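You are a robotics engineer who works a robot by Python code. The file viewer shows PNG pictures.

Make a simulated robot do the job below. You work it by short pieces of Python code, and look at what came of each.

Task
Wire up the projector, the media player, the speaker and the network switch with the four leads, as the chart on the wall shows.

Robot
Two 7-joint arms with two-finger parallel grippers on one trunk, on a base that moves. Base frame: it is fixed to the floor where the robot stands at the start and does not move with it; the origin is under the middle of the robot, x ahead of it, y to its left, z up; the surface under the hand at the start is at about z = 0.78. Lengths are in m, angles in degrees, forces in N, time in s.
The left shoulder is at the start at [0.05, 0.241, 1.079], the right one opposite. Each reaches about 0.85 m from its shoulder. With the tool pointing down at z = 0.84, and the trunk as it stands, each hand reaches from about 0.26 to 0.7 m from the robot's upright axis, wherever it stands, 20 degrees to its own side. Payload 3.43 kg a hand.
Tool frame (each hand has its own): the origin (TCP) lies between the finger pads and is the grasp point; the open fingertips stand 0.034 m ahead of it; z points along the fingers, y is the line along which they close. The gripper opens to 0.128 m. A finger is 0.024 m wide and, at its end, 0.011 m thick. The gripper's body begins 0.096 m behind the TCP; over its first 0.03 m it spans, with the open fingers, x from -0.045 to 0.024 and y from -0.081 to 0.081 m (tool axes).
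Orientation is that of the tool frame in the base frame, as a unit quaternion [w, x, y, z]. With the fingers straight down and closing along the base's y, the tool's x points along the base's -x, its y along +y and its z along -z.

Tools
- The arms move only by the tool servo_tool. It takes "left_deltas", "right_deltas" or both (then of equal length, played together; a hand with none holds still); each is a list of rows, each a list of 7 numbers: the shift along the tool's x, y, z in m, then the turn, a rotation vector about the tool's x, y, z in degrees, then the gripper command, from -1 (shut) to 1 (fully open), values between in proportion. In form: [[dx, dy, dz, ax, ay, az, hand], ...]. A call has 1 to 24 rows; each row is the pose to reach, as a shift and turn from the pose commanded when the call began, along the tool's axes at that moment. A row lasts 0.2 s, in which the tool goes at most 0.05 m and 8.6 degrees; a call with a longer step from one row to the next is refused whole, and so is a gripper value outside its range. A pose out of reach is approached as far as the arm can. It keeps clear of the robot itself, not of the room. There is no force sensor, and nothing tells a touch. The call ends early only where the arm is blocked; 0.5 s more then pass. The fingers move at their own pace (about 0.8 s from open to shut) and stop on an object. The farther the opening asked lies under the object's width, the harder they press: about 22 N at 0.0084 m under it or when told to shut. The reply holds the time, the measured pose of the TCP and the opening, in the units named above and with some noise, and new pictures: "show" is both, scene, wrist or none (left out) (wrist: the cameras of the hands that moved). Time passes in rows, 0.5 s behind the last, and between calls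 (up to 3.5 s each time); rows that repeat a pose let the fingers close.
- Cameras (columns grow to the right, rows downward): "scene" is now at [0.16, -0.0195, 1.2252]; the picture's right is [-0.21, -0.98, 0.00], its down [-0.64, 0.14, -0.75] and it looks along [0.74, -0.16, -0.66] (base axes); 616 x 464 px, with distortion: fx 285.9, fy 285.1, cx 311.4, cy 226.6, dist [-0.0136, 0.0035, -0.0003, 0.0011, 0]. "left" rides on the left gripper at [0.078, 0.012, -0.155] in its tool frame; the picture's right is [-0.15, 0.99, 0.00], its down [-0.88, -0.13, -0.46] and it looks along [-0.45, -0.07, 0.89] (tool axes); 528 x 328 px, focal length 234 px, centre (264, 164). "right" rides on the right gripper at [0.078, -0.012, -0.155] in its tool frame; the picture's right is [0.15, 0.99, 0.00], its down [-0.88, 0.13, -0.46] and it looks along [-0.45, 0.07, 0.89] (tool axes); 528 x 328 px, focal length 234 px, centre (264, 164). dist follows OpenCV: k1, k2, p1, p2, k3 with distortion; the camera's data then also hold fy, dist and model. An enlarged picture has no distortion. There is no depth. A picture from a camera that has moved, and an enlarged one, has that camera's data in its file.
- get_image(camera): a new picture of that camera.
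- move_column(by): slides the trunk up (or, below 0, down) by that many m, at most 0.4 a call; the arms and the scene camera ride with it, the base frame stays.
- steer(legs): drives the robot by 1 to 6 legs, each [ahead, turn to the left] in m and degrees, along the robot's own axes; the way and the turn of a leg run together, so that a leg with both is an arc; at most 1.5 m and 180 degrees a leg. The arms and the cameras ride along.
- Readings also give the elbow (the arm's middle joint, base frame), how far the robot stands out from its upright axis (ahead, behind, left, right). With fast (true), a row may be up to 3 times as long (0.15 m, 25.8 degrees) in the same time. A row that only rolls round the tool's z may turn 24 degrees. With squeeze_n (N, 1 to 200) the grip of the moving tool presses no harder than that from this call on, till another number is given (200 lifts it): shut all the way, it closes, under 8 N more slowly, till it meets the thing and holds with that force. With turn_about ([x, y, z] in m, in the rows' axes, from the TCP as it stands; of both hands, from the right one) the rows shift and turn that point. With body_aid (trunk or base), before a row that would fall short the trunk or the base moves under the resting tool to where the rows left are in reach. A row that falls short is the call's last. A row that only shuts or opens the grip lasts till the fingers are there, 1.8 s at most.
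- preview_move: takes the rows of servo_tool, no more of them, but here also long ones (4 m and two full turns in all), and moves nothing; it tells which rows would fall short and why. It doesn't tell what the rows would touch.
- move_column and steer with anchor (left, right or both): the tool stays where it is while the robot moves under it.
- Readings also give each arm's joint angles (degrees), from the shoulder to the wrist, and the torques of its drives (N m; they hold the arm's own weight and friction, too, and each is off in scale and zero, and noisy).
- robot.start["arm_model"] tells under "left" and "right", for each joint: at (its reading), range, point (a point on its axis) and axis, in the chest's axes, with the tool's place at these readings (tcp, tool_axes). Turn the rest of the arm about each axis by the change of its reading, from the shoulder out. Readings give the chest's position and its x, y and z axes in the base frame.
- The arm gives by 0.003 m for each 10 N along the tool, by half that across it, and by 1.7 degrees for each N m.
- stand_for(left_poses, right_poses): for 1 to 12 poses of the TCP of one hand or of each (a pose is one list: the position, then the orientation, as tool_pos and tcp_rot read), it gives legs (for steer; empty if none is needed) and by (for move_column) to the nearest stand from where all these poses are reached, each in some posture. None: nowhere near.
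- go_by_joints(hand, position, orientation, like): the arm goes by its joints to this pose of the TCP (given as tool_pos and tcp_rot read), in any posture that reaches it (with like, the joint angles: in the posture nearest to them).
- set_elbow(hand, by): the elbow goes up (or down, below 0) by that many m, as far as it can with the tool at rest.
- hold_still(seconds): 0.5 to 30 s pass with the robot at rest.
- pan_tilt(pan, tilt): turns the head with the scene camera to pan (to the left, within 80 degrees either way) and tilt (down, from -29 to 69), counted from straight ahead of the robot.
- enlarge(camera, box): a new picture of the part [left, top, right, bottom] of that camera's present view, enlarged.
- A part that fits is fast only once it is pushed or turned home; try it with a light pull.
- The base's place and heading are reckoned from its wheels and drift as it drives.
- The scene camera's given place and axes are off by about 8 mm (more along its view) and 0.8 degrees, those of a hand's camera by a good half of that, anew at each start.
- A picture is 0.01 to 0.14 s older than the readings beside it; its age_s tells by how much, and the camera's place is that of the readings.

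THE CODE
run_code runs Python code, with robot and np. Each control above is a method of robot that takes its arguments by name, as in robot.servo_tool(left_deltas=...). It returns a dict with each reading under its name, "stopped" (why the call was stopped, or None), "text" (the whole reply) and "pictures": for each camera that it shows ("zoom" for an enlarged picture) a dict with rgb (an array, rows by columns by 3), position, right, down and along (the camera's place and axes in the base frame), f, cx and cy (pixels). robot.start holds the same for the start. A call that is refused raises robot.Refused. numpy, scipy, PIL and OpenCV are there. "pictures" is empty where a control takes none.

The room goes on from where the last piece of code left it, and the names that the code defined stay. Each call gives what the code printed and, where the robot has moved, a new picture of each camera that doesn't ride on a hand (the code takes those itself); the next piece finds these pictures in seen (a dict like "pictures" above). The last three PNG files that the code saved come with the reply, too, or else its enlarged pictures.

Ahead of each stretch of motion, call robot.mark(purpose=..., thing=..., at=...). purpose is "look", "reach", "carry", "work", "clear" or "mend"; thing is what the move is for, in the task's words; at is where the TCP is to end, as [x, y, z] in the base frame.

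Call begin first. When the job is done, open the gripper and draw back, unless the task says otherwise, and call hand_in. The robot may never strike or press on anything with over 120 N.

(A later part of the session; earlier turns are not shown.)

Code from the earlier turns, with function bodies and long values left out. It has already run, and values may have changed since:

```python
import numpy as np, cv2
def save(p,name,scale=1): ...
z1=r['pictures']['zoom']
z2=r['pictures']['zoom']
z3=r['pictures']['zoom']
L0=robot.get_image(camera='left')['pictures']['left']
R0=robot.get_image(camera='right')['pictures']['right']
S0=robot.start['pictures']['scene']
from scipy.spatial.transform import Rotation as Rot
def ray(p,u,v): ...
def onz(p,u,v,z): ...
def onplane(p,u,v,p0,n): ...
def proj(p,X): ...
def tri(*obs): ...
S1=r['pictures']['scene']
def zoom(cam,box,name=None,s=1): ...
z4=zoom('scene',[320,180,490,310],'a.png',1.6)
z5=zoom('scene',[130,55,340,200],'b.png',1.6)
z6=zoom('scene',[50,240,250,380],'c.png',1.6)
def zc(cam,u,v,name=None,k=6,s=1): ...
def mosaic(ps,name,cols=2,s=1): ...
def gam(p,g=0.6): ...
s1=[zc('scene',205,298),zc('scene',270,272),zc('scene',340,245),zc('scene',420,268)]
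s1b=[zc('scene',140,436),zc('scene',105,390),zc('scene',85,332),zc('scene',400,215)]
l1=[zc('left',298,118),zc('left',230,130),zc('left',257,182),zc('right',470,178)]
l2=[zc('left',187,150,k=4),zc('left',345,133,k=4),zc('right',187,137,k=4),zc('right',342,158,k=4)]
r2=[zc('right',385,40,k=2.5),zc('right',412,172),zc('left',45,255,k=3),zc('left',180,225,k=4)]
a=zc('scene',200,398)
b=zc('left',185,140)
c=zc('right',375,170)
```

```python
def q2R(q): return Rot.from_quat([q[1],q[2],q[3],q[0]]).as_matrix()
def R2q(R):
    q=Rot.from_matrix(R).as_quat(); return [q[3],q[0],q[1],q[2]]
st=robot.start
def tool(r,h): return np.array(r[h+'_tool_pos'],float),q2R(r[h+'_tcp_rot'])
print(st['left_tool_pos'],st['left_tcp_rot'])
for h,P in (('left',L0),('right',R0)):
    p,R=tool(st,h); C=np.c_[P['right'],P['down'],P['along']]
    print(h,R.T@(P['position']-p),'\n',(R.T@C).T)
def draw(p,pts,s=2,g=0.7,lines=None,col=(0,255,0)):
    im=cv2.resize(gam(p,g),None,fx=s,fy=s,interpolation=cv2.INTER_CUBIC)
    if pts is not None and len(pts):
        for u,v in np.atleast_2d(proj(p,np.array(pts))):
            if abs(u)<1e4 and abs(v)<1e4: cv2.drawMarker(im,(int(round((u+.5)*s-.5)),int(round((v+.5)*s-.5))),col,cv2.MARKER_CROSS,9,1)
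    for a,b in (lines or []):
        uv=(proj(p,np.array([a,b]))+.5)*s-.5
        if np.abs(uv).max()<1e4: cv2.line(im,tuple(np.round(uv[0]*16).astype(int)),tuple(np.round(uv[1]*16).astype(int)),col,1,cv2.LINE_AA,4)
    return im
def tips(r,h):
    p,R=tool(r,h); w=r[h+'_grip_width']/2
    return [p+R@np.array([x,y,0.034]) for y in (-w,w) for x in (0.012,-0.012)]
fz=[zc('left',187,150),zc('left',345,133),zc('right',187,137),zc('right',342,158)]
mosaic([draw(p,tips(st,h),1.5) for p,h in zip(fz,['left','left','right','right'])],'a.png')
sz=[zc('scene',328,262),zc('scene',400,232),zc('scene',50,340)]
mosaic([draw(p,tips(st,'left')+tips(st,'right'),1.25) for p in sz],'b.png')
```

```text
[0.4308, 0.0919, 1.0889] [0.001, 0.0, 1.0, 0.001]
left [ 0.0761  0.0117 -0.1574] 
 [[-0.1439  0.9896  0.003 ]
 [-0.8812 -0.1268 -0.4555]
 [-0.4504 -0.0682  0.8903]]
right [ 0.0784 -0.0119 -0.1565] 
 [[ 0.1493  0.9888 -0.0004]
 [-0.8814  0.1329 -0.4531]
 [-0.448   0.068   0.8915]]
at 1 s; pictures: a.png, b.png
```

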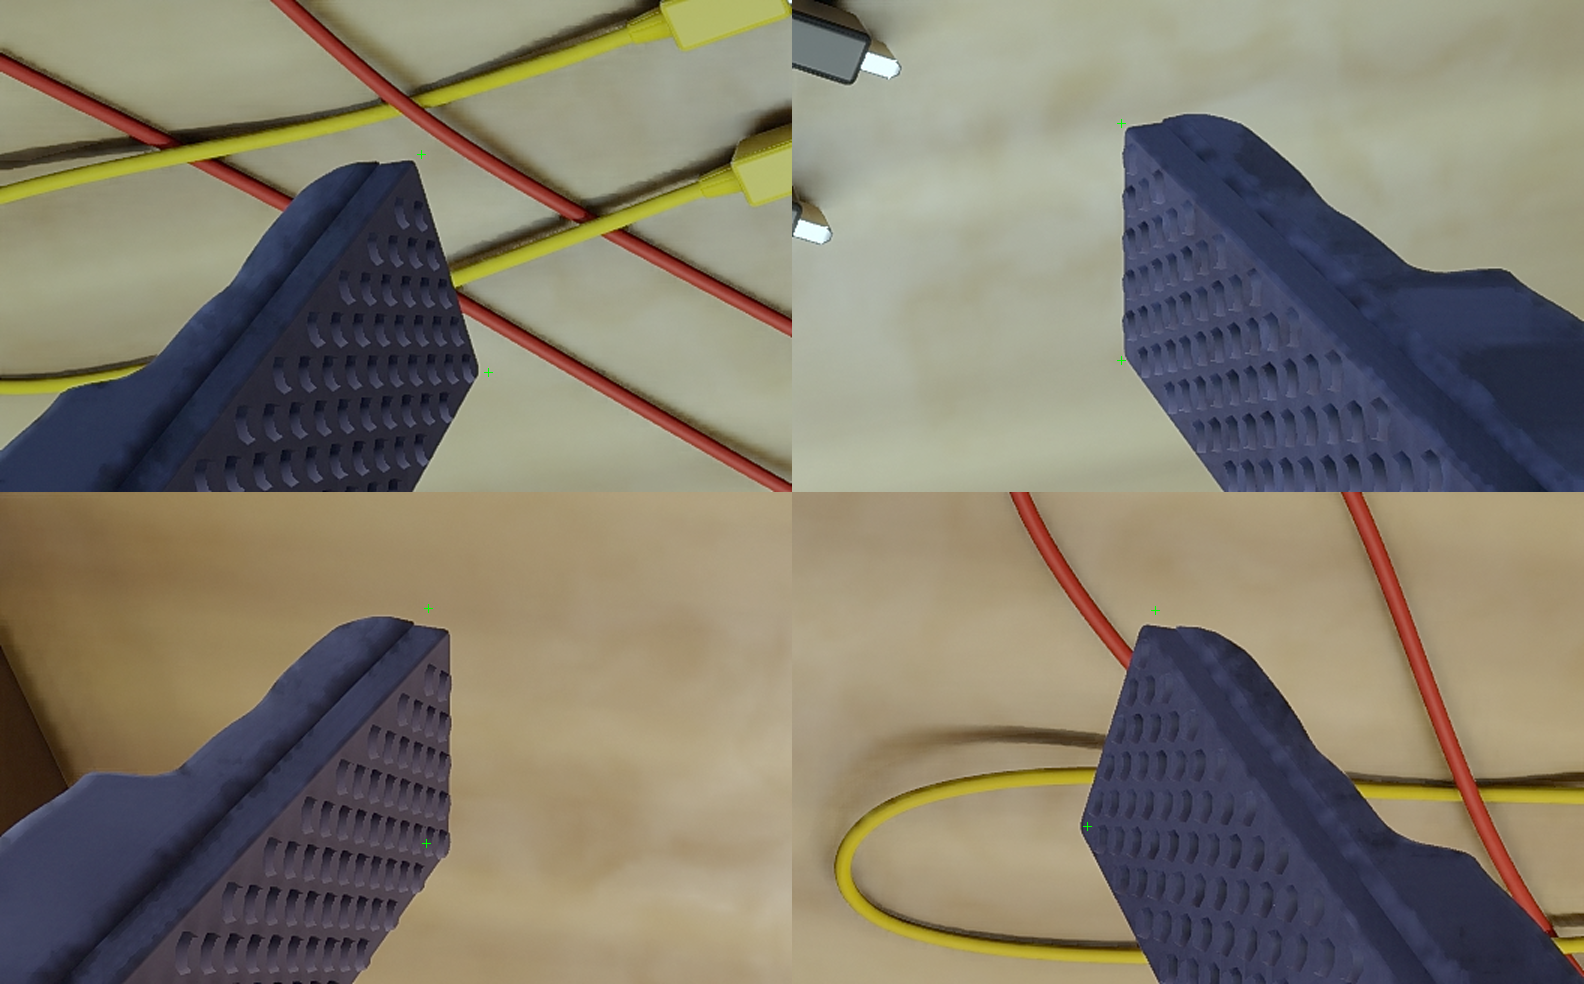

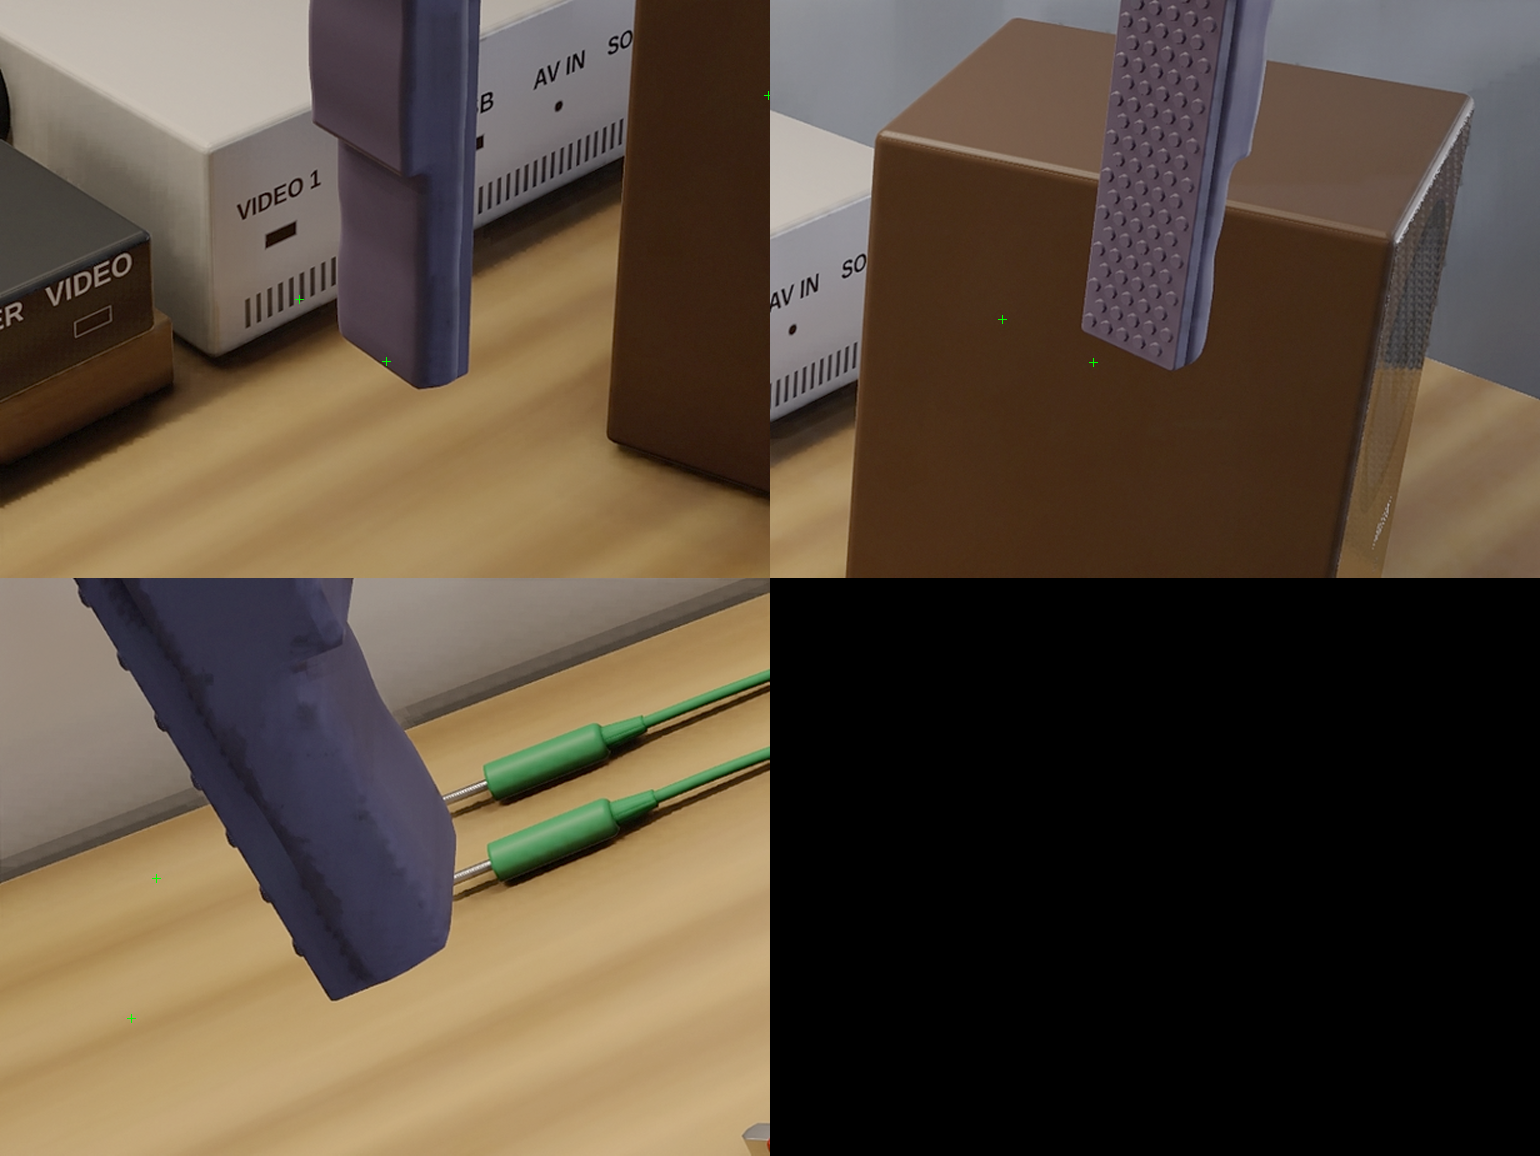

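```python
from scipy.optimize import least_squares
CAL={c:np.zeros(6) for c in ('scene','left','right')}
STANCE={0:np.zeros(3)}   # x,y,theta correction per stand
cur_stance=0
def tag(p,cam,s=0): p['cam']=cam; p['st']=s; return p
for p in [S0,S1,z1,z2,z3,z4,z5,z6]+s1+s1b+sz: tag(p,'scene')
for p in [L0]+l1[:3]+l2[:2]+r2[2:]+fz[:2]: tag(p,'left')
for p in [R0,l1[3]]+l2[2:]+r2[:2]+fz[2:]: tag(p,'right')
def stT(s,ST=None):
    x,y,t=(ST or STANCE)[s]; return Rot.from_euler('z',t).as_matrix(),np.array([x,y,0])
def cor(p,C=None,ST=None):
    d=(C or CAL)[p['cam']]
    M=np.c_[p['right'],p['down'],p['along']]; U,_,V=np.linalg.svd(M); M=U@V
    pos=np.array(p['position'])+M@d[:3]; M=M@Rot.from_rotvec(d[3:]).as_matrix()
    Rs,ts=stT(p['st'],ST); pos=Rs@pos+ts; M=Rs@M
    q=dict(p); q.update(position=pos,right=M[:,0],down=M[:,1],along=M[:,2]); return q
OBS=[]  # (name,pic,u,v,sigma)
FIX={}  # name -> (xyz,sigma)
def ob(n,p,u,v,s=1.,ox=0,oy=0,sg=1.5): OBS.append((n,{k:v_ for k,v_ in p.items() if k!='rgb'},(u-ox)/s,(v-oy)/s,sg))
tl=tips(st,'left'); tr=tips(st,'right')
for i in range(4): FIX['tl%d'%i]=(tl[i],0.0006); FIX['tr%d'%i]=(tr[i],0.0006)
ob('tl0',fz[0],415,159,1.5); ob('tl1',fz[0],481,373,1.5); ob('tl2',fz[1],1127,127,1.5,792); ob('tl3',fz[1],1123,357,1.5,792)
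ob('tr0',fz[2],449,629,1.5,0,492); ob('tr1',fz[2],447,857,1.5,0,492); ob('tr2',fz[3],1142,624,1.5,792,492); ob('tr3',fz[3],1079,828,1.5,792,492)
ob('tr0',sz[1],1173,372,1.25,770); ob('tr1',sz[1],1080,331,1.25,770); ob('tr2',sz[0],469,375,1.25); ob('tl0',sz[2],333,1002,1.25,0,578)
# plug top centres
ob('Yf',s1b[0],286,239); ob('Yn',s1b[0],340,352); ob('RA',s1b[1],966,149,1,616); ob('RC',s1b[1],862,283,1,616)
ob('Bn',l1[0],287,117); ob('Bf',l1[0],241,230); ob('Yn',l1[1],754,127,1,528); ob('Yf',l1[1],801,231,1,528); ob('RC',l1[2],294,460,1,0,328); ob('RA',l1[2],231,536,1,0,328)
ob('Bn',l1[3],895,466,1,528,328); ob('Bf',l1[3],794,545,1,528,328); ob('Yn',r2[1],801,124,1,528); ob('Yf',r2[1],774,220,1,528)
ob('Yf',z3,254,274);ob('Yn',z3,266,311);ob('RA',z3,219,177);ob('RC',z3,190,205);ob('Bf',z3,85,308);ob('Bn',z3,54,352)
ob('sw1',s1[0],233,307); ob('sw2',s1[0],338,258); ob('sw3',s1[0],437,213); ob('sw1',r2[3],811,479,1,528,328); ob('sw2',r2[3],745,490,1,528,328)
ob('sw1',z2,98,309); ob('sw2',z2,139.5,302); ob('sw3',z2,180,295); ob('V1',z2,430,250); ob('V2',z2,474.5,242.5)
ob('V1',s1[2],153,750,1,0,462); ob('V1',r2[2],148,461,1,0,328); ob('V2',r2[2],91,470,1,0,328); ob('USB',r2[2],34,480,1,0,328)
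ob('boardFL',s1[0],160,440); ob('boardFL',r2[3],891,426,1,528,328)
PTS={}
def BA(verbose=True,free_st=()):
    cnt={}
    for o in OBS: cnt[o[0]]=cnt.get(o[0],0)+1
    names=[n for n in cnt if cnt[n]>1 or n in FIX]
    for n in names:
        if n not in PTS: PTS[n]=FIX[n][0].copy() if n in FIX else tri(*[(cor(p),u,v) for m,p,u,v,s in OBS if m==n])[0]
    cams=list(CAL); fs=[s for s in STANCE if s!=0]
    x0=np.r_[np.concatenate([CAL[c] for c in cams]),np.concatenate([STANCE[s] for s in fs]) if fs else [],np.concatenate([PTS[n] for n in names])]
    k0=18+3*len(fs)
    use=[o for o in OBS if o[0] in names]
    def un(x):
        ST={0:np.zeros(3)}; ST.update({s:x[18+3*i:21+3*i] for i,s in enumerate(fs)})
        return {c:x[6*i:6*i+6] for i,c in enumerate(cams)},ST,{n:x[k0+3*i:k0+3+3*i] for i,n in enumerate(names)}
    def f(x):
        C,ST,P=un(x); r=[]; cache={}
        for n,p,u,v,s in use:
            key=(p['cam'],p['st'],tuple(p['position']),tuple(p['along']),p['f'],p['cx'],p['cy'])
            if key not in cache: cache[key]=cor(p,C,ST)
            r+=list((proj(cache[key],P[n])-[u,v])/s)
        for c in cams:
            k=1 if c=='scene' else .55
            r+=list(C[c][:3]/(np.array([.007,.007,.010])*k))+list(C[c][3:]/np.radians(.7*k))
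        for s in fs: r+=list(ST[s]/[.05,.05,.1])
        for n in names:
            if n in FIX: r+=list((P[n]-FIX[n][0])/FIX[n][1])
        return np.array(r)
    sol=least_squares(f,x0,x_scale=0.001,loss='soft_l1',f_scale=2)
    C,ST,P=un(sol.x); CAL.update(C); STANCE.update(ST); PTS.update(P)
    if verbose:
        for c in cams: print(c,CAL[c][:3]*1000,np.degrees(CAL[c][3:]))
        for s in fs: print('st',s,STANCE[s])
        res=sol.fun[:2*len(use)].reshape(-1,2)
        for n in names: print(n,PTS[n],' '.join('%s%.1f'%(o[1]['cam'][0],np.linalg.norm(r_)*o[4]) for o,r_ in zip(use,res) if o[0]==n))
BA()
```

```text
scene [-6.4922 -1.1049 -4.6672] [ 0.2785 -1.3122  0.2563]
left [-0.8562 -0.1796  0.1658] [-0.0005  0.249  -0.0736]
right [ 0.4087  0.159  -5.6466] [ 0.2839 -0.2251  0.0361]
tl0 [0.4193 0.0276 1.0547] l0.3 s0.5
tl1 [0.4428 0.0278 1.0549] l0.4
tl2 [0.419  0.1563 1.0552] l0.4
tl3 [0.4424 0.156  1.0549] l0.4
tr0 [ 0.375  -0.3933  1.0399] r0.1 s0.7
tr1 [ 0.3991 -0.3933  1.0397] r0.4 s0.7
tr2 [ 0.3756 -0.265   1.0392] r0.3 s1.0
tr3 [ 0.3988 -0.2651  1.0395] r0.5
Yf [0.5228 0.0114 0.7919] s0.7 l0.5 r0.4 s1.2
Yn [0.484  0.0042 0.7927] s1.3 l1.6 r1.1 s0.5
RA [0.6452 0.033  0.7938] s0.3 l0.4 s1.1
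RC [0.6175 0.0615 0.7899] s0.2 l0.0 s0.8
Bn [0.4763 0.1593 0.801 ] l0.6 r0.3 s1.7
Bf [0.5118 0.1416 0.8011] l0.1 r0.6 s1.5
sw1 [ 0.6907 -0.1292  0.8254] s0.1 l0.1 s0.6
sw2 [ 0.6921 -0.1688  0.8265] s0.1 l0.4 s0.7
sw3 [ 0.6962 -0.2092  0.8249] s0.2 s0.4
V1 [ 0.7144 -0.4794  0.8249] s0.1 s0.7 l0.9
V2 [ 0.7161 -0.53    0.8253] s0.3 l0.2
boardFL [ 0.6968 -0.0952  0.776 ] s0.6 l1.1
at 1 s; pictures: none, as the robot has not moved
```

```python
ZT=0.778
def OZ(p,u,v,z,s=1,ox=0,oy=0): return onz(cor(p),(u-ox)/s,(v-oy)/s,z)
def OP(p,u,v,p0,n,s=1,ox=0,oy=0): return onplane(cor(p),(u-ox)/s,(v-oy)/s,p0,n)
A=OZ(z4,226,583,ZT,1.6); B=OZ(z4,570,694,ZT,1.6); print('spk base',A,B,np.linalg.norm(A-B),np.degrees(np.arctan2(*(A-B)[1::-1])))
n=np.cross(A-B,[0,0,1]); tA=OP(z4,252,178,A,n,1.6); tB=OP(z4,645,255,A,n,1.6); print('top',tA,tB)
print('top far',OZ(z4,356,89,tA[2],1.6),OZ(z4,704,147,tB[2],1.6))
print('from R0',OZ(R0,262,202,ZT,2),OZ(R0,74,278,tA[2],2),OZ(R0,60,500,tA[2],2))
pf=PTS['V1']; ang=np.radians(3.5); nf=np.array([np.cos(ang),np.sin(ang),0])
print('proj corner',OP(s1[2],103,846,pf,nf,1,0,462),OP(s1[2],96,686,pf,nf,1,0,462),'AVIN',OP(s1[2],375,649,pf,nf,1,0,462))
print('board',OZ(s1[0],160,440,ZT),OZ(s1[1],1099,250,ZT,1,616))
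pp=PTS['sw2']
for nm,u,v in [('LAN',843,288),('POWER',943,241),('VIDEO',1036,197),('tl',775,262),('tr',1081,130)]: print(nm,OP(s1[1],u,v,pp,nf,1,616))
for u,v in [(210,304),(251,289),(255,310),(215,327)]: print('sw1c',OP(s1[0],u,v,pp,nf))
for u,v in [(1020,195),(1050,184),(1051,199),(1022,210)]: print('vid',OP(s1[1],u,v,pp,nf,1,616))
for u,v in [(932,239),(953,232),(954,241),(933,249)]: print('pow',OP(s1[1],u,v,pp,nf,1,616))
print('green',OZ(sz[2],492,782,ZT+.005,1.25,0,578),OZ(sz[2],604,740,ZT+.005,1.25,0,578),OZ(sz[2],496,864,ZT+.005,1.25,0,578),OZ(sz[2],612,815,ZT+.005,1.25,0,578))
for nm,p,ox,oy,cs in [('Yn',l1[1],528,0,[(712,124),(787,97),(799,129),(724,155)]),('Bn',l1[0],0,0,[(248,89),(337,115),(326,147),(238,119)]),('RA',l1[2],0,328,[(206,510),(268,541),(257,563),(194,531)]),('RC',l1[2],0,328,[(269,437),(328,465),(319,484),(260,454)])]:
    c=[OZ(p,u,v,PTS[nm][2],1,ox,oy) for u,v in cs]; print(nm,'len',np.linalg.norm(c[0]-c[1]),np.linalg.norm(c[3]-c[2]),'w',np.linalg.norm(c[1]-c[2]),np.linalg.norm(c[0]-c[3]),'head',np.degrees(np.arctan2(*(c[1]+c[2]-c[0]-c[3])[1::-1])))
print('wall',OZ(S0,150,199,ZT),OZ(S0,350,167,ZT),'edge',OZ(R0,0,59,ZT),OZ(R0,528,102,ZT),'corner',OZ(S1,988/2,527/2,ZT))
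```

```text
spk base [ 0.5853 -0.5311  0.778 ] [ 0.4377 -0.5921  0.778 ] 0.15977448737527017 22.439115979170165
top [ 0.5863 -0.5308  0.9884] [ 0.4403 -0.591   0.9885]
top far [ 0.6333 -0.6514  0.9884] [ 0.4871 -0.7103  0.9885]
from R0 [ 0.4372 -0.5823  0.778 ] [ 0.4354 -0.5803  0.9884] [ 0.6177 -0.6399  0.9884]
proj corner [ 0.7125 -0.447   0.7844] [ 0.7124 -0.4455  0.8732] AVIN [ 0.7241 -0.6367  0.8247]
board [ 0.6947 -0.0951  0.778 ] [ 0.7123 -0.4249  0.778 ]
LAN [ 0.6994 -0.288   0.8259]
POWER [ 0.7024 -0.3376  0.8264]
VIDEO [ 0.7055 -0.3875  0.8271]
tl [ 0.6977 -0.2598  0.8526]
tr [ 0.7071 -0.4142  0.8514]
sw1c [ 0.6892 -0.122   0.8319]
sw1c [ 0.6901 -0.1365  0.8304]
sw1c [ 0.6901 -0.1361  0.8206]
sw1c [ 0.6892 -0.1217  0.8213]
vid [ 0.705  -0.379   0.8319]
vid [ 0.706  -0.3956  0.8305]
vid [ 0.706  -0.3957  0.8224]
vid [ 0.705  -0.3796  0.8236]
pow [ 0.7021 -0.3323  0.8299]
pow [ 0.7027 -0.343   0.8286]
pow [ 0.7028 -0.3431  0.8239]
pow [ 0.7021 -0.3323  0.8247]
green [0.8589 0.1079 0.783 ] [0.8594 0.0805 0.783 ] [0.818 0.106 0.783] [0.8202 0.0788 0.783 ]
Yn len 0.027177393640926396 0.027331807869128175 w 0.011394858671486026 0.01118742767150708 head 101.40058434286807
Bn len 0.03001993537030342 0.030252986678953264 w 0.010670710913057465 0.00987868234735805 head 65.16483938678432
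RA len 0.027247929500557978 0.02804718527410635 w 0.011057978479106717 0.010646309766255921 head 50.481324124093646
RC len 0.025152051408145613 0.025761868684741368 w 0.00898301937302136 0.008073387582629097 head 52.157372681057645
wall [0.8857 0.3082 0.778 ] [ 0.9293 -0.2841  0.778 ] edge [ 0.3953 -0.8065  0.778 ] [0.3279 0.1738 0.778 ] corner [ 0.4029 -0.9173  0.778 ]
at 1 s; pictures: none, as the robot has not moved
```

```python
robot.mark(purpose='look',thing='room for the base beside the table',at=[0.3871,-0.3292,1.0736])
r=robot.pan_tilt(pan=-20,tilt=66); S2=tag(r['pictures']['scene'],'scene')
im=draw(cor(S2),[[x,y,0] for x in np.arange(-0.3,0.61,0.1) for y in np.arange(-1.2,0.61,0.1)],2,0.5,lines=[([0,0,0],[0.3,0,0]),([0,-.3,0],[0,.3,0])])
save(im,'a.png')
```

```text
at 3 s; pictures: scene, a.png
```

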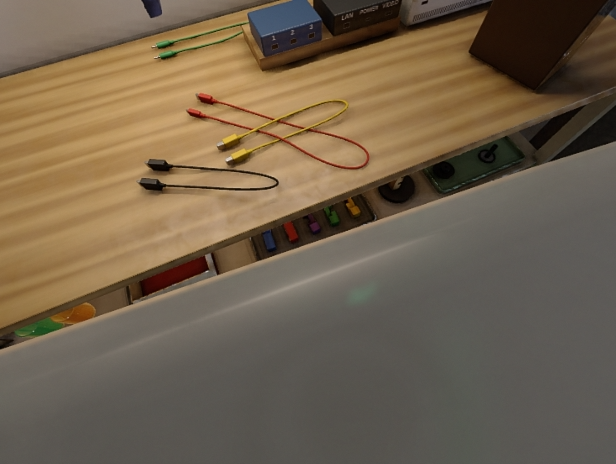

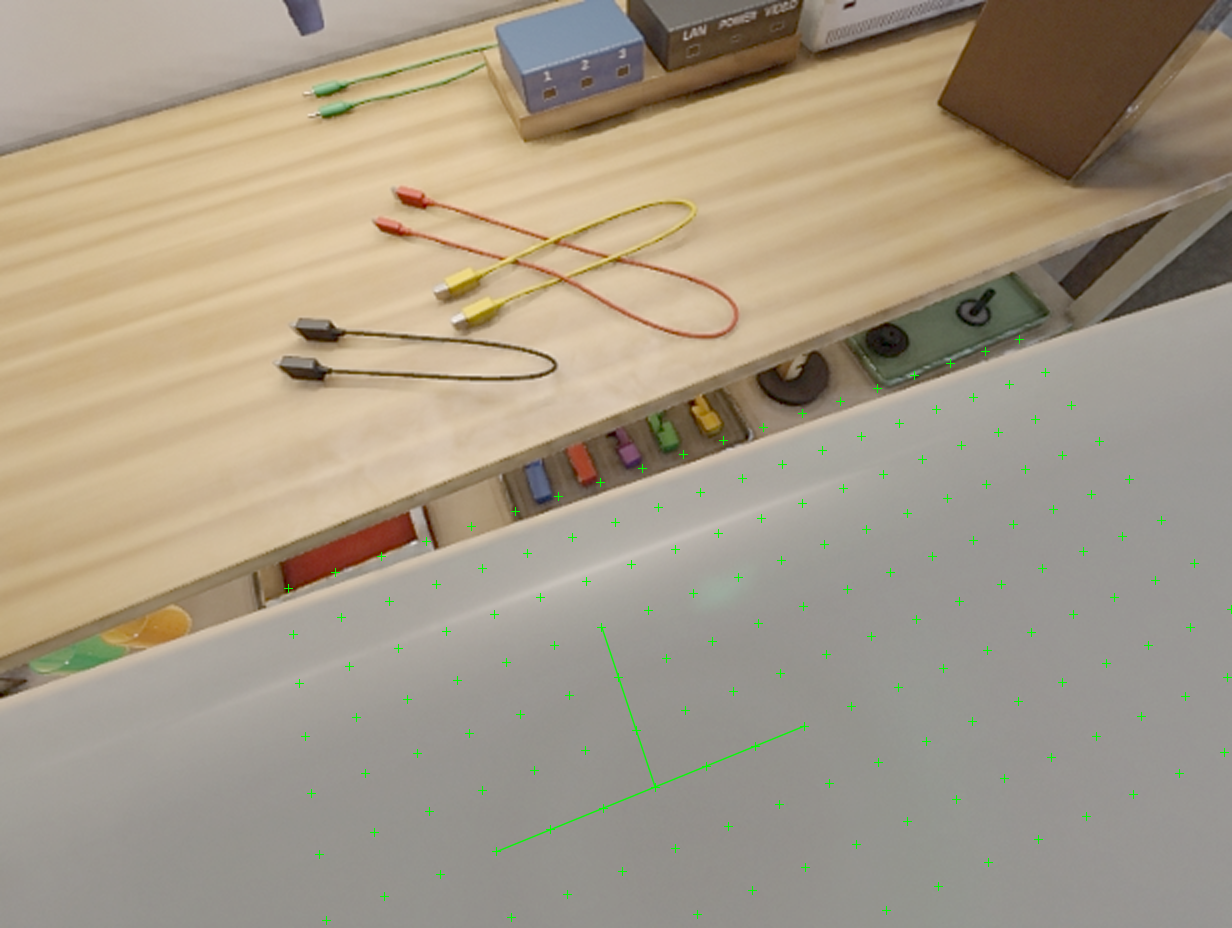

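```python
from scipy.interpolate import CubicSpline, PchipInterpolator
from scipy.spatial.transform import Slerp
AM=st['arm_model']
def fk(h,q,chest=None,CR=None):
    m=AM[h]; R=np.eye(3); t=np.zeros(3); pts=[]
    for i in range(7):
        a=R@np.array(m['axis'][i]); a/=np.linalg.norm(a); p=R@np.array(m['point'][i])+t; pts.append(p)
        dR=Rot.from_rotvec(a*np.radians(q[i]-m['at'][i])).as_matrix(); R=dR@R; t=dR@(t-p)+p
    c=np.array(LAST['chest position']) if chest is None else chest; CR=np.array(LAST['chest axes']).T if CR is None else CR
    return c+CR@(R@np.array(m['tcp'])+t),CR@R@np.array(m['tool_axes']).T,[c+CR@p for p in pts]
def ik(h,pos,R,q0,chest=None,CR=None,reg=2e-4):
    lo,hi=np.array(AM[h]['range']).T
    def f(q):
        p,Rr,_=fk(h,q,chest,CR); return np.r_[(p-pos)*1000,np.degrees(Rot.from_matrix(R.T@Rr).as_rotvec())*3,reg*50*(q-q0)]
    s=least_squares(f,np.clip(q0,lo+2.1,hi-2.1),bounds=(lo+2,hi-2)); return s.x,np.linalg.norm(s.fun[:6])
LAST=r
def Rz(d): return Rot.from_euler('z',d,degrees=True).as_matrix()
def Rx(d): return Rot.from_euler('x',d,degrees=True).as_matrix()
def Ry(d): return Rot.from_euler('y',d,degrees=True).as_matrix()
DOWN=np.diag([-1.,1,-1])
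def ori(yaw=0,tilt=0,roll=0): # roll>0: hand leans to the right of the heading
    return Rz(yaw)@Rx(roll)@Ry(-tilt)@DOWN
def T(p,R):
    M=np.eye(4); M[:3,:3]=R; M[:3,3]=p; return M
inv=np.linalg.inv
def now(h):  # true-frame pose of the tool
    p,R=tool(LAST,h); Rs,ts=stT(cur_stance); return T(Rs@p+ts,Rs@R)
GRIP={'left':1.,'right':1.}
def gcmd(w): return float(np.clip(w/0.064-1,-1,1))
def sample(T0,wps,n=None,v=0.042,om=7.6,ease=True):
    Ts=[T0]+list(wps)
    P=np.array([t[:3,3] for t in Ts]); Rs=Rot.from_matrix([t[:3,:3] for t in Ts])
    d=[max(np.linalg.norm(P[i+1]-P[i])/v,np.degrees((Rs[i].inv()*Rs[i+1]).magnitude())/om,0.05) for i in range(len(wps))]
    s=np.r_[0,np.cumsum(d)]
    cp=PchipInterpolator(s,P) if len(Ts)>2 else (lambda x:P[0]+np.outer(x/s[-1],P[1]-P[0]))
    sl=Slerp(s,Rs)
    ss=np.linspace(0,s[-1],400); pp=cp(ss); rr=sl(ss)
    ds=np.maximum(np.linalg.norm(np.diff(pp,axis=0),axis=1)/v,np.degrees((rr[:-1].inv()*rr[1:]).magnitude())/om)+1e-9
    cs=np.r_[0,np.cumsum(ds)]
    nmin=int(np.ceil(cs[-1]+(1 if ease and cs[-1]>1.5 else 0)))
    if n is None: n=max(nmin,1)
    w=np.ones(n)
    if ease and n>=3: w[0]=w[-1]=0.5
    u=np.interp(np.cumsum(w)/w.sum()*cs[-1],cs,ss); u=np.clip(u,0,s[-1])
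    return [T(p,R) for p,R in zip(cp(u),sl(u).as_matrix())],max(nmin,1)
def rows_of(T0,Ts,gs):
    out=[]
    for t,g in zip(Ts,gs):
        D=inv(T0)@t; out.append([float(x) for x in np.r_[D[:3,3],np.degrees(Rot.from_matrix(D[:3,:3]).as_rotvec()),g]])
    return out
def report(r,hs=('left','right')):
    print('t',r.get('time_s'),'stopped',r['stopped'])
    for h in hs: print(' ',h,r[h+'_tool_pos'],r[h+'_tcp_rot'],'w',r[h+'_grip_width'],'q',r[h+'_joint angles'],'tq',r[h+'_joint torques'])
    extra=[l for l in r['text'].split('\n') if not any(l.startswith(k) for k in ('time_s','left_','right_','trunk travel','robot x','stands out','chest','head pan'))]
    if extra: print('  ',extra)
def plan(left=None,right=None,gl=None,gr=None,n=None,v=0.042,om=7.6,hold=0,ease=True):
    W={h:w for h,w in (('left',left),('right',right)) if w is not None}; G={'left':gl,'right':gr}
    N=n or max(sample(now(h),w,v=v,om=om,ease=ease)[1] for h,w in W.items())
    out={}
    for h,w in W.items():
        Ts,_=sample(now(h),w,N,v,om,ease); Ts=Ts+[Ts[-1]]*hold
        g=G[h] if G[h] is not None else GRIP[h]
        gs=g(N+hold) if callable(g) else [g]*(N+hold)
        out[h]=(Ts,gs,rows_of(now(h),Ts,gs))
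    return out
def preview(pl):
    n=len(next(iter(pl.values()))[2]); idx=list(range(n)) if n<=24 else list(np.round(np.linspace(0,n-1,24)).astype(int))
    r=robot.preview_move(**{h+'_deltas':[x[2][i] for i in idx] for h,x in pl.items()}); print(n,'rows:',r['text'])
def run(pl,**kw):
    global LAST
    n=len(next(iter(pl.values()))[2]); base={h:now(h) for h in pl}
    for a in range(0,n,24):
        args={h+'_deltas':rows_of(base[h],x[0][a:a+24],x[1][a:a+24]) for h,x in pl.items()}
        r=robot.servo_tool(show='none',**args,**kw); LAST=r
        for h,x in pl.items(): base[h]=x[0][min(a+23,n-1)]; GRIP[h]=x[1][min(a+23,n-1)]
        if r['stopped']: break
    report(r,list(pl))
    for h,x in pl.items():
        D=inv(x[0][-1])@now(h); print('  err',h,(now(h)[:3,3]-x[0][-1][:3,3])*1000,np.degrees(Rot.from_matrix(D[:3,:3]).as_rotvec()))
    return r
def pic(cam):
    return tag(robot.get_image(camera=cam)['pictures'][cam],cam,cur_stance)
_zc=zc
def zc(cam,u,v,name=None,k=6,s=1): return tag(_zc(cam,u,v,name,k,s),cam,cur_stance)
def zat(cam,X,k=6,full=None):
    u,v=proj(cor(full or pic(cam)),X); return zc(cam,u,v,k=k)
ql=np.array(st['left_joint angles']); qr=np.array(st['right_joint angles'])
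for nm,h,p,R in [('pickY','left',[0.52,0.025,0.815],ori(101)),('pickC','left',[0.627,0.073,0.815],ori(52)),('H','left',[0.5,-0.05,0.9],ori(0,0,-45)),('H','right',[0.47,-0.1,0.9],ori(0,20,45)),('sw2','right',[0.655,-0.17,0.85],ori(3.5,20)),('vid','right',[0.67,-0.39,0.85],ori(3.5,20))]:
    q,e=ik(h,np.array(p),R,ql if h=='left' else qr); print(nm,h,q.round(0),round(e,2),fk(h,q)[2][3])
    if h=='left': ql=q
    else: qr=q
def length(p,pts,s=2): 
    X=np.array([OZ(p,u,v,ZT+.003,s) for u,v in pts]); return np.linalg.norm(np.diff(X,axis=0),axis=1).sum()
print('black',length(S2,[(335,332),(450,339),(520,349),(550,357),(556,366),(545,375),(500,379),(420,377),(325,373)]))
print('yellow',length(S2,[(478,275),(560,238),(630,209),(675,201),(693,206),(690,220),(660,241),(570,277),(498,304)]))
print('red',length(S2,[(425,201),(520,230),(620,259),(690,275),(725,292),(737,315),(725,333),(695,336),(640,318),(560,275),(400,230)]))
```

```text
pickY left [  93.   10. -100.   72.  -84.   82.  -18.] 0.01 [0.3592 0.2757 1.0916]
pickC left [ 89.  -2. -98.  29. -83.  85. -97.] 0.02 [0.3597 0.2091 1.0722]
H left [  78.   27.  -75.   88.  -77.   61. -125.] 0.0 [0.3315 0.3623 1.0244]
H right [ -49.  134.   34.  120.  -46.   11. -142.] 0.01 [ 0.229  -0.4576  1.2128]
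sw2 right [ -64.  145.   49.   90.  -84.   39. -132.] 56.51 [ 0.2924 -0.4068  1.1822]
vid right [ -64.  145.   32.   63.  -55.   44. -170.] 13.71 [ 0.2918 -0.4104  1.1777]
black 0.4138401449322096
yellow 0.4529829361731008
red 0.7077575080977182
at 3 s; pictures: none, as the robot has not moved
```

```python
rng=np.random.default_rng(0)
def sols(h,p,R,n=25,chest=None,CR=None):
    lo,hi=np.array(AM[h]['range']).T; out=[]
    for i in range(n):
        q,e=ik(h,np.array(p),R,rng.uniform(lo,hi),chest,CR,reg=1e-5)
        if e<0.5: out.append(q)
    return sorted(out,key=lambda q:q[0])
for q in sols('right',[0.47,-0.16,0.95],ori(0,20,45)): print(q.round(0),fk('right',q)[2][3])
print()
for q in sols('right',[0.655,-0.17,0.85],ori(3.5,20)): print(q.round(0),fk('right',q)[2][3])
preview(plan(right=[T([0.47,-0.16,0.95],ori(0,20,45))]))
preview(plan(right=[T([0.47,-0.16,0.95],ori(0,20,45)),T([0.655,-0.17,0.85],ori(3.5,20))]))
preview(plan(left=[T([0.52,0.025,0.88],ori(101)),T([0.52,0.025,0.815],ori(101))]))
```

```text
[-64. 112.  65. 118. 116. -39.  46.] [ 0.1718 -0.5231  1.1287]
[ -64.  112.   65.  118.  -64.   39. -134.] [ 0.1717 -0.5231  1.1287]
[-28. 136.  14. 118.   5.  22. 170.] [ 0.176  -0.4511  1.2707]
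[ -27.  141.   11.  118. -162.  -23.  -21.] [ 0.1784 -0.4349  1.2856]
[  35.   25.   -1.  118.   72. -105.   51.] [ 0.2272 -0.3736  0.8602]
[  35.   20.    2.  118.   68. -110.   49.] [ 0.2332 -0.3496  0.8521]
[  35.   17.    4.  118.   66. -112.   48.] [ 0.2366 -0.3358  0.8487]
[  36.   36.   -8.  118. -101.   94. -126.] [ 0.2142 -0.4221  0.8864]
[ 39.  47. -18. 118.  85. -82.  56.] [ 0.2014 -0.4653  0.9253]
[  52.   61.  -38.  118.  -85.   66. -124.] [ 0.1866 -0.5069  0.9922]
[ 60.  65. -48. 118.  98. -61.  55.] [ 0.1826 -0.5157  1.0171]
[  60.   65.  -48.  118.  -82.   61. -125.] [ 0.1826 -0.5157  1.0172]
[  90.   70.  -85.  118.  -73.   48. -129.] [ 0.175 -0.526  1.081]
[ 102.   70.  -99.  118.  -69.   44. -131.] [ 0.1733 -0.5258  1.1029]

[ 58. -21.  20.  68. 153. 100. 168.] [ 0.3074 -0.1367  0.9389]
[ 61.  12. -33.  68.  31. -99.  22.] [ 0.3274 -0.2927  0.9475]
[  69.   20.  -52.   68. -132.   92. -149.] [ 0.3327 -0.3307  0.9842]
[ 90.  26. -91.  68.  77. -74.  40.] [ 0.3377 -0.36    1.0766]
[  95.   26. -101.   68.   85.  -68.   41.] [ 0.3378 -0.3578  1.1014]
[  96.   26. -102.   68.   85.  -68.   41.] [ 0.3378 -0.3574  1.1035]
[  98.   25. -106.   68.  -92.   66. -139.] [ 0.3376 -0.3552  1.1138]
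[ 101.   24. -111.   68.  -88.   63. -139.] [ 0.3373 -0.3515  1.1258]
[ 101.   24. -111.   68.   92.  -63.   41.] [ 0.3373 -0.3512  1.1266]
[ 108.   21. -125.   68.  104.  -55.   40.] [ 0.3357 -0.335   1.1595]
8 rows: every row is in reach
14 rows: right hand would fall short: row 13, 14 (row 13: joint 1, 2 at its end (1 is at the shoulder); short by 0.039 m and 7.0 degrees; another posture of the arm reaches the last pose; with body_aid the robot looks for a place from which the rows are in reach)
16 rows: every row is in reach
at 3 s; pictures: scene
```

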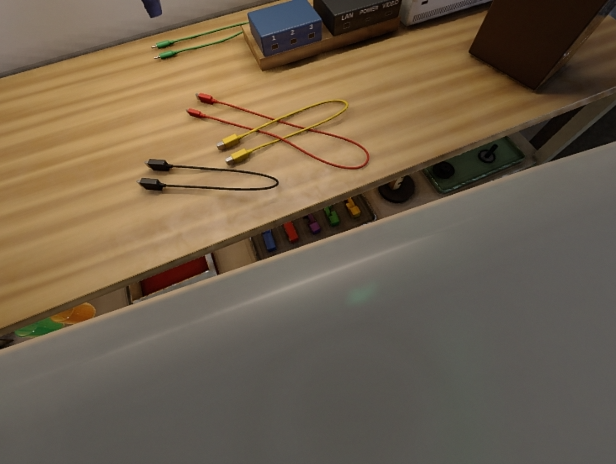

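```python
a=zc('right',345,20,k=5); b=zc('right',430,20,k=5)
mosaic([gam(a,.5),gam(b,.5)],'a.png',s=1.4)
save(gam(pic('right'),.5),'b.png',2)
print(robot.stand_for(right_poses=[[0.70,-0.69,0.855]+R2q(ori(3.5,0)),[0.69,-0.585,0.855]+R2q(ori(3.5,0)),[0.43,-0.69,0.85]+R2q(ori(22,25))])['text'])
print(robot.stand_for(left_poses=[[0.819,0.092,0.815]+R2q(ori(94,0))])['text'])
```

```text
legs: [[0.0, -76.0], [0.3092, 0.0], [0.0, 106.0]]
by: 0.0
legs: [[0.0, -45.0], [0.1061, 0.0], [0.0, -15.0]]
by: 0.0
at 3 s; pictures: scene, a.png, b.png
```

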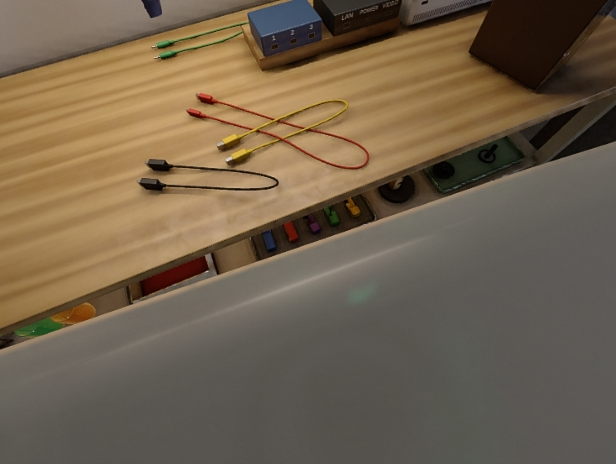

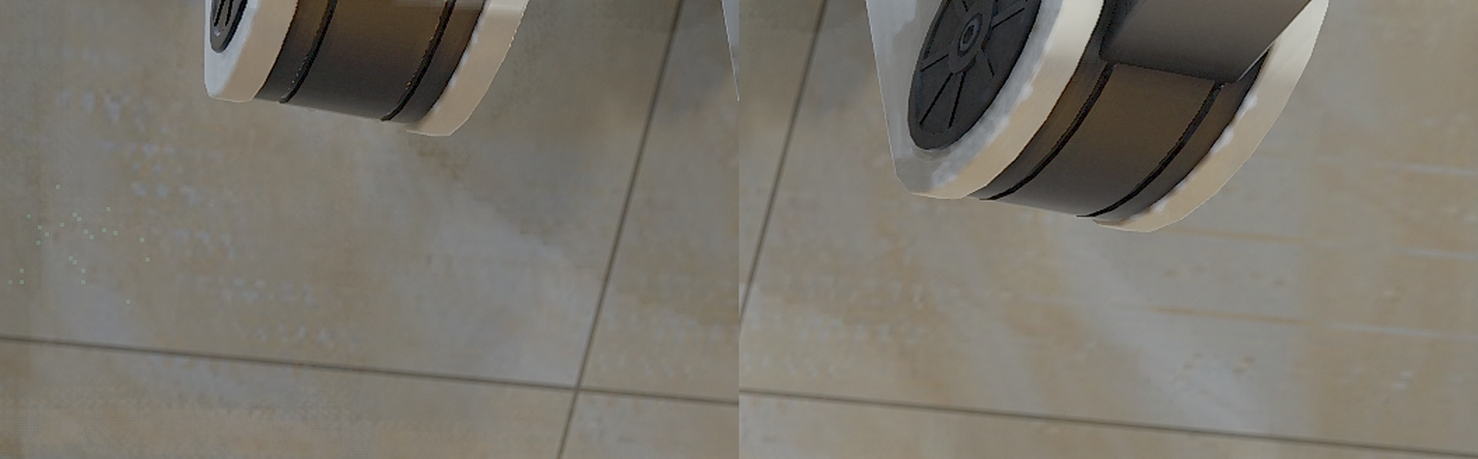

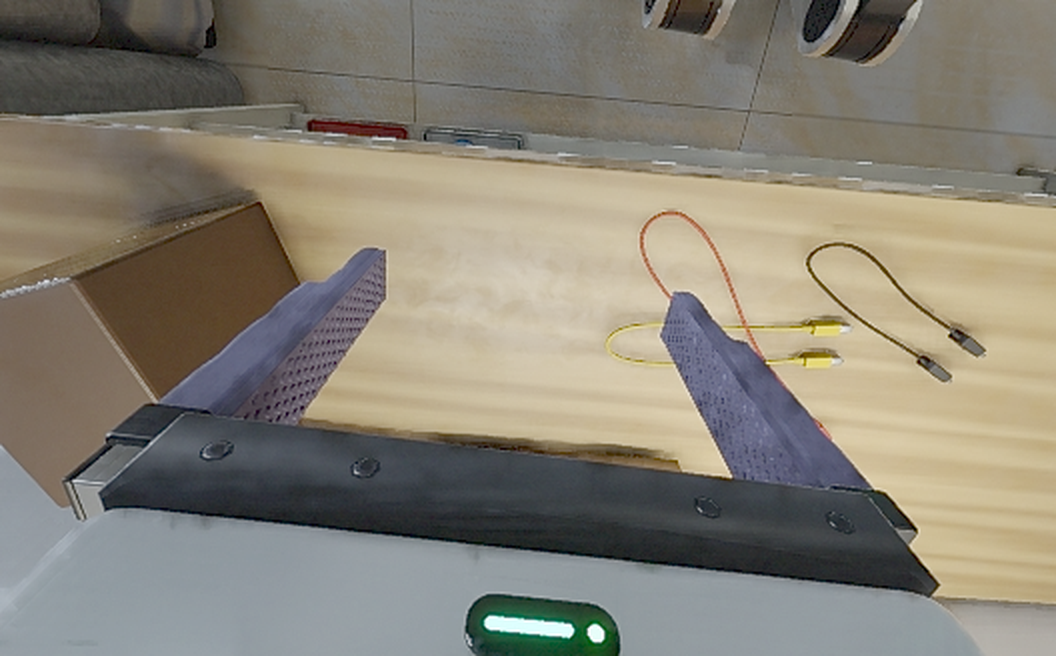

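```python
def dirv(d): return np.array([np.cos(np.radians(d)),np.sin(np.radians(d)),0])
g=PTS['Yf']+dirv(101)*0.017
robot.mark(purpose='reach',thing='yellow lead, first plug',at=[float(g[0]),float(g[1]),0.815])
r=robot.pan_tilt(pan=-12,tilt=43); LAST=r
pl=plan(left=[T([g[0],g[1],0.865],ori(101))],gl=gcmd(0.028))
run(pl)
L1=pic('left'); S3=pic('scene'); save(L1,'a.png',2)
def camT(p): return T(p['position'],np.c_[p['right'],p['down'],p['along']])
print(inv(now('left'))@camT(L1))
ly=zat('left',PTS['Yf'],full=L1); save(draw(cor(ly),[PTS['Yf'],PTS['Yn']],2),'b.png')
```

```text
t 7.4 stopped None
  left [0.5192, 0.0263, 0.8664] [-0.001, 0.771, -0.636, 0.001] w 0.0283 q [103.1, 9.5, -106.3, 72.2, -73.3, 81.0, -19.4] tq [16.74, 2.28, 7.52, -1.46, 0.04, -0.15, -0.09]
   ["left joints allow a turn about the tool's z of: [150.0, -210.0]"]
  err left [-0.3884 -1.7431  1.4   ] [0.1614 0.0155 0.0386]
[[-0.1455 -0.8808 -0.4508  0.0769]
 [ 0.9893 -0.1311 -0.0631  0.0103]
 [-0.0035 -0.4552  0.8904 -0.1566]
 [ 0.      0.      0.      1.    ]]
at 7 s; pictures: scene, a.png, b.png
```

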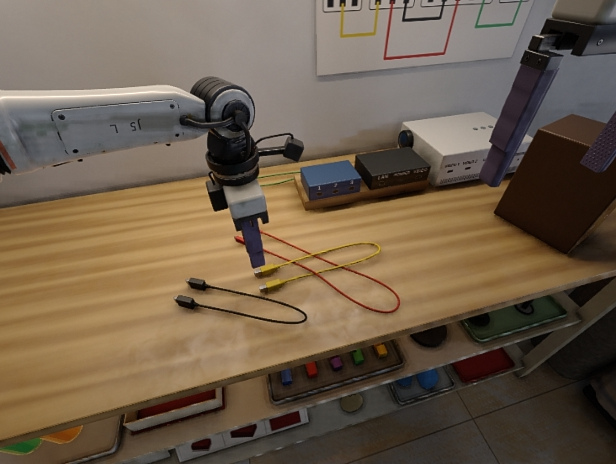

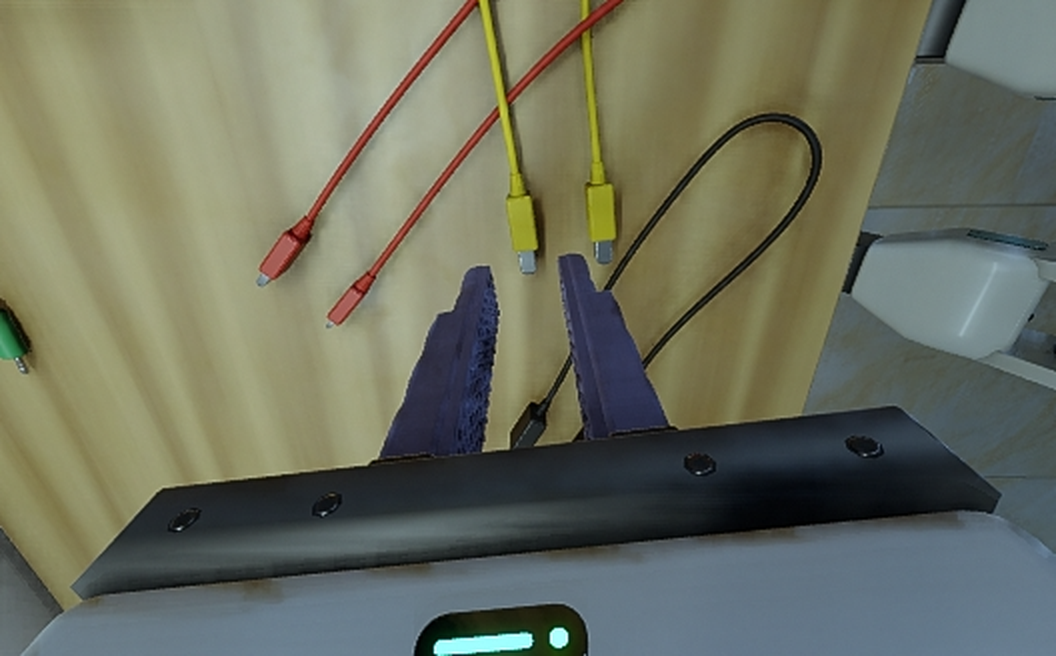

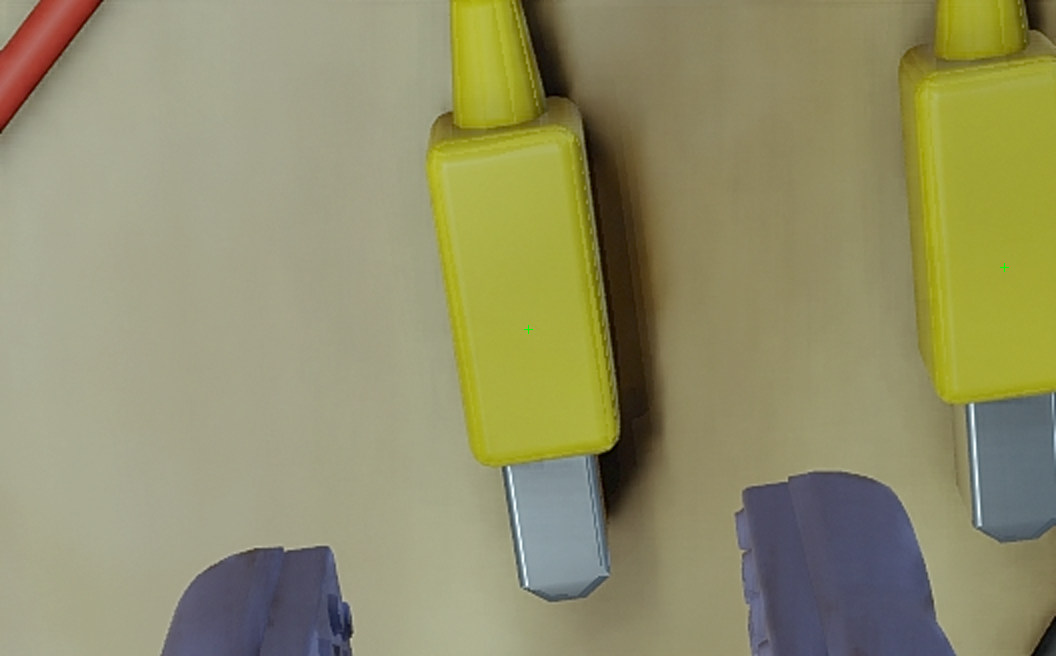

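```python
def ortho(M):
    U,_,V=np.linalg.svd(M[:3,:3]); M=M.copy(); M[:3,:3]=U@V; return M
def show(M,n=''): print(n,M[:3,3]*1000,np.degrees(Rot.from_matrix(M[:3,:3]).as_rotvec()))
row=np.array(pl['left'][2][-1]); D=T(row[:3],Rot.from_rotvec(np.radians(row[3:6])).as_matrix())
Xn=ortho(T([0.078,0.012,-0.155],np.array([[-0.1475,0.989,0],[-0.881,-0.131,-0.455],[-0.45,-0.067,0.8906]]).T))
M0,M1=ortho(camT(L0)),ortho(camT(L1))
show(inv(D)@Xn@inv(M0)@M1@inv(Xn),'cam vs cmd')
T0=T(*tool(st,'left')); T1=now('left'); show(inv(D)@inv(T0)@T1,'read vs cmd')
F0=T(*fk('left',st['left_joint angles'],np.array(st['chest position']))[:2]); F1=T(*fk('left',LAST['left_joint angles'])[:2]); show(inv(D)@inv(ortho(F0))@ortho(F1),'fk vs cmd')
print(M0@inv(Xn)); print(M1@inv(Xn))
print(LAST['chest position'],LAST['chest axes'],LAST['robot x, y, heading'],LAST['right_tool_pos'],LAST['right_tcp_rot'])
for i in range(3):
    r=robot.get_image(camera='left'); p=r['pictures']['left']; print(p['position'],p['along'],r.get('left_tool_pos'),r['text'][:80])
R1=pic('right'); print(R1['position'],R1['along'],R0['position'],R0['along'])
```

```text
cam vs cmd [-0.8708  1.7239 -0.4379] [-0.0192 -0.2013  0.1289]
read vs cmd [ 1.637   0.7138 -1.5   ] [0.1614 0.0155 0.0386]
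fk vs cmd [-0.0184  0.0233 -0.3453] [ 0.114  -0.1776 -0.0167]
[[-1.     -0.0034  0.0022  0.4328]
 [-0.0034  1.     -0.001   0.0914]
 [-0.0022 -0.001  -1.      1.0914]
 [ 0.      0.      0.      1.    ]]
[[ 0.192  -0.9814 -0.0008  0.52  ]
 [-0.9814 -0.192   0.0004  0.0277]
 [-0.0005  0.0007 -1.      0.868 ]
 [ 0.      0.      0.      1.    ]]
[0.0008, -0.0002, 1.0793] [[1.0, 0.0, -0.0001], [0.0, 1.0, 0.0], [0.0001, 0.0, 1.0]] [0.0003, -0.0, -0.3] [0.3872, -0.3292, 1.0735] [0.001, 0.001, 1.0, 0.0]
[ 0.5233 -0.0512  1.023 ] [-0.0213  0.4548 -0.8903] None taken
[ 0.5233 -0.0512  1.023 ] [-0.0213  0.4548 -0.8903] None taken
[ 0.5233 -0.0512  1.023 ] [-0.0213  0.4548 -0.8903] None taken
[ 0.3085 -0.3409  1.2298] [ 0.4499  0.0669 -0.8906] [ 0.3084 -0.3409  1.2299] [ 0.4499  0.0671 -0.8906]
at 7 s; pictures: none, as the robot has not moved
```

```python
Xl=Xn.copy(); Xr=ortho(T([0.078,-0.012,-0.155],np.array([[0.1475,0.989,0],[-0.881,0.131,-0.455],[-0.45,0.067,0.8906]]).T))
XN={'left':Xl,'right':Xr}
F0r=ortho(T(*fk('right',st['right_joint angles'],np.array(st['chest position']),np.eye(3))[:2]))
CMD={'left':ortho(F0)@D,'right':F0r}
def read(h): return T(*tool(LAST,h))
def FK(h): return ortho(T(*fk(h,LAST[h+'_joint angles'])[:2]))
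def compare(h,p=None):
    show(inv(CMD[h])@read(h),'  read-cmd(tool)'); show(inv(CMD[h])@FK(h),'  fk-cmd(tool)  ')
    if p is not None: show(inv(CMD[h])@ortho(camT(p))@inv(XN[h]),'  cam-cmd(tool) ')
print(CMD['left']); compare('left',L1)
show(inv(ortho(F0))@T0,'start read'); show(inv(ortho(F0))@M0@inv(Xl),'start cam')
compare('right',R1)
```

```text
[[ 0.192  -0.9814 -0.0007  0.5204]
 [-0.9814 -0.192  -0.0013  0.0274]
 [ 0.0012  0.0009 -1.      0.8658]
 [ 0.      0.      0.      1.    ]]
  read-cmd(tool) [ 0.7998  1.3967 -0.5752] [ 0.2146 -0.0523  0.1056]
  fk-cmd(tool)   [-0.0184  0.0233 -0.3453] [ 0.114  -0.1776 -0.0167]
  cam-cmd(tool)  [-0.4342  0.3602 -2.2103] [ 0.0134 -0.098  -0.0011]
start read [0.9079 0.4945 0.8968] [-0.0767 -0.0394  0.067 ]
start cam [-1.079   0.0083 -1.5861] [ 0.0949 -0.0516 -0.1303]
  read-cmd(tool) [0.2691 0.472  1.8321] [ 0.0133 -0.0645  0.1651]
  fk-cmd(tool)   [-0.3534 -0.1891 -0.054 ] [-0.0325 -0.0083  0.0659]
  cam-cmd(tool)  [0.973  0.7484 0.5361] [0.0215 0.0522 0.0519]
at 7 s; pictures: none, as the robot has not moved
```

```python
la=zat('left',PTS['Yn'],full=L1); lb=zat('left',PTS['RA'],full=L1); lc=zat('left',PTS['RC'],full=L1); ld=zc('left',20,170)
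mosaic([draw(cor(p),[PTS[k] for k in ('Yn','RA','RC')],1.5) for p in (la,lb,lc,ld)],'a.png')
sa=zat('scene',PTS['Yf'],full=S3); sb=zat('scene',PTS['Bf'],full=S3); sc=zat('scene',PTS['sw2'],full=S3); sd=zat('scene',[0.71,-0.43,0.826],full=S3)
mosaic([draw(cor(p),[PTS[k] for k in PTS],1.25) for p in (sa,sb,sc,sd)],'b.png')
```

```text
at 7 s; pictures: a.png, b.png
```

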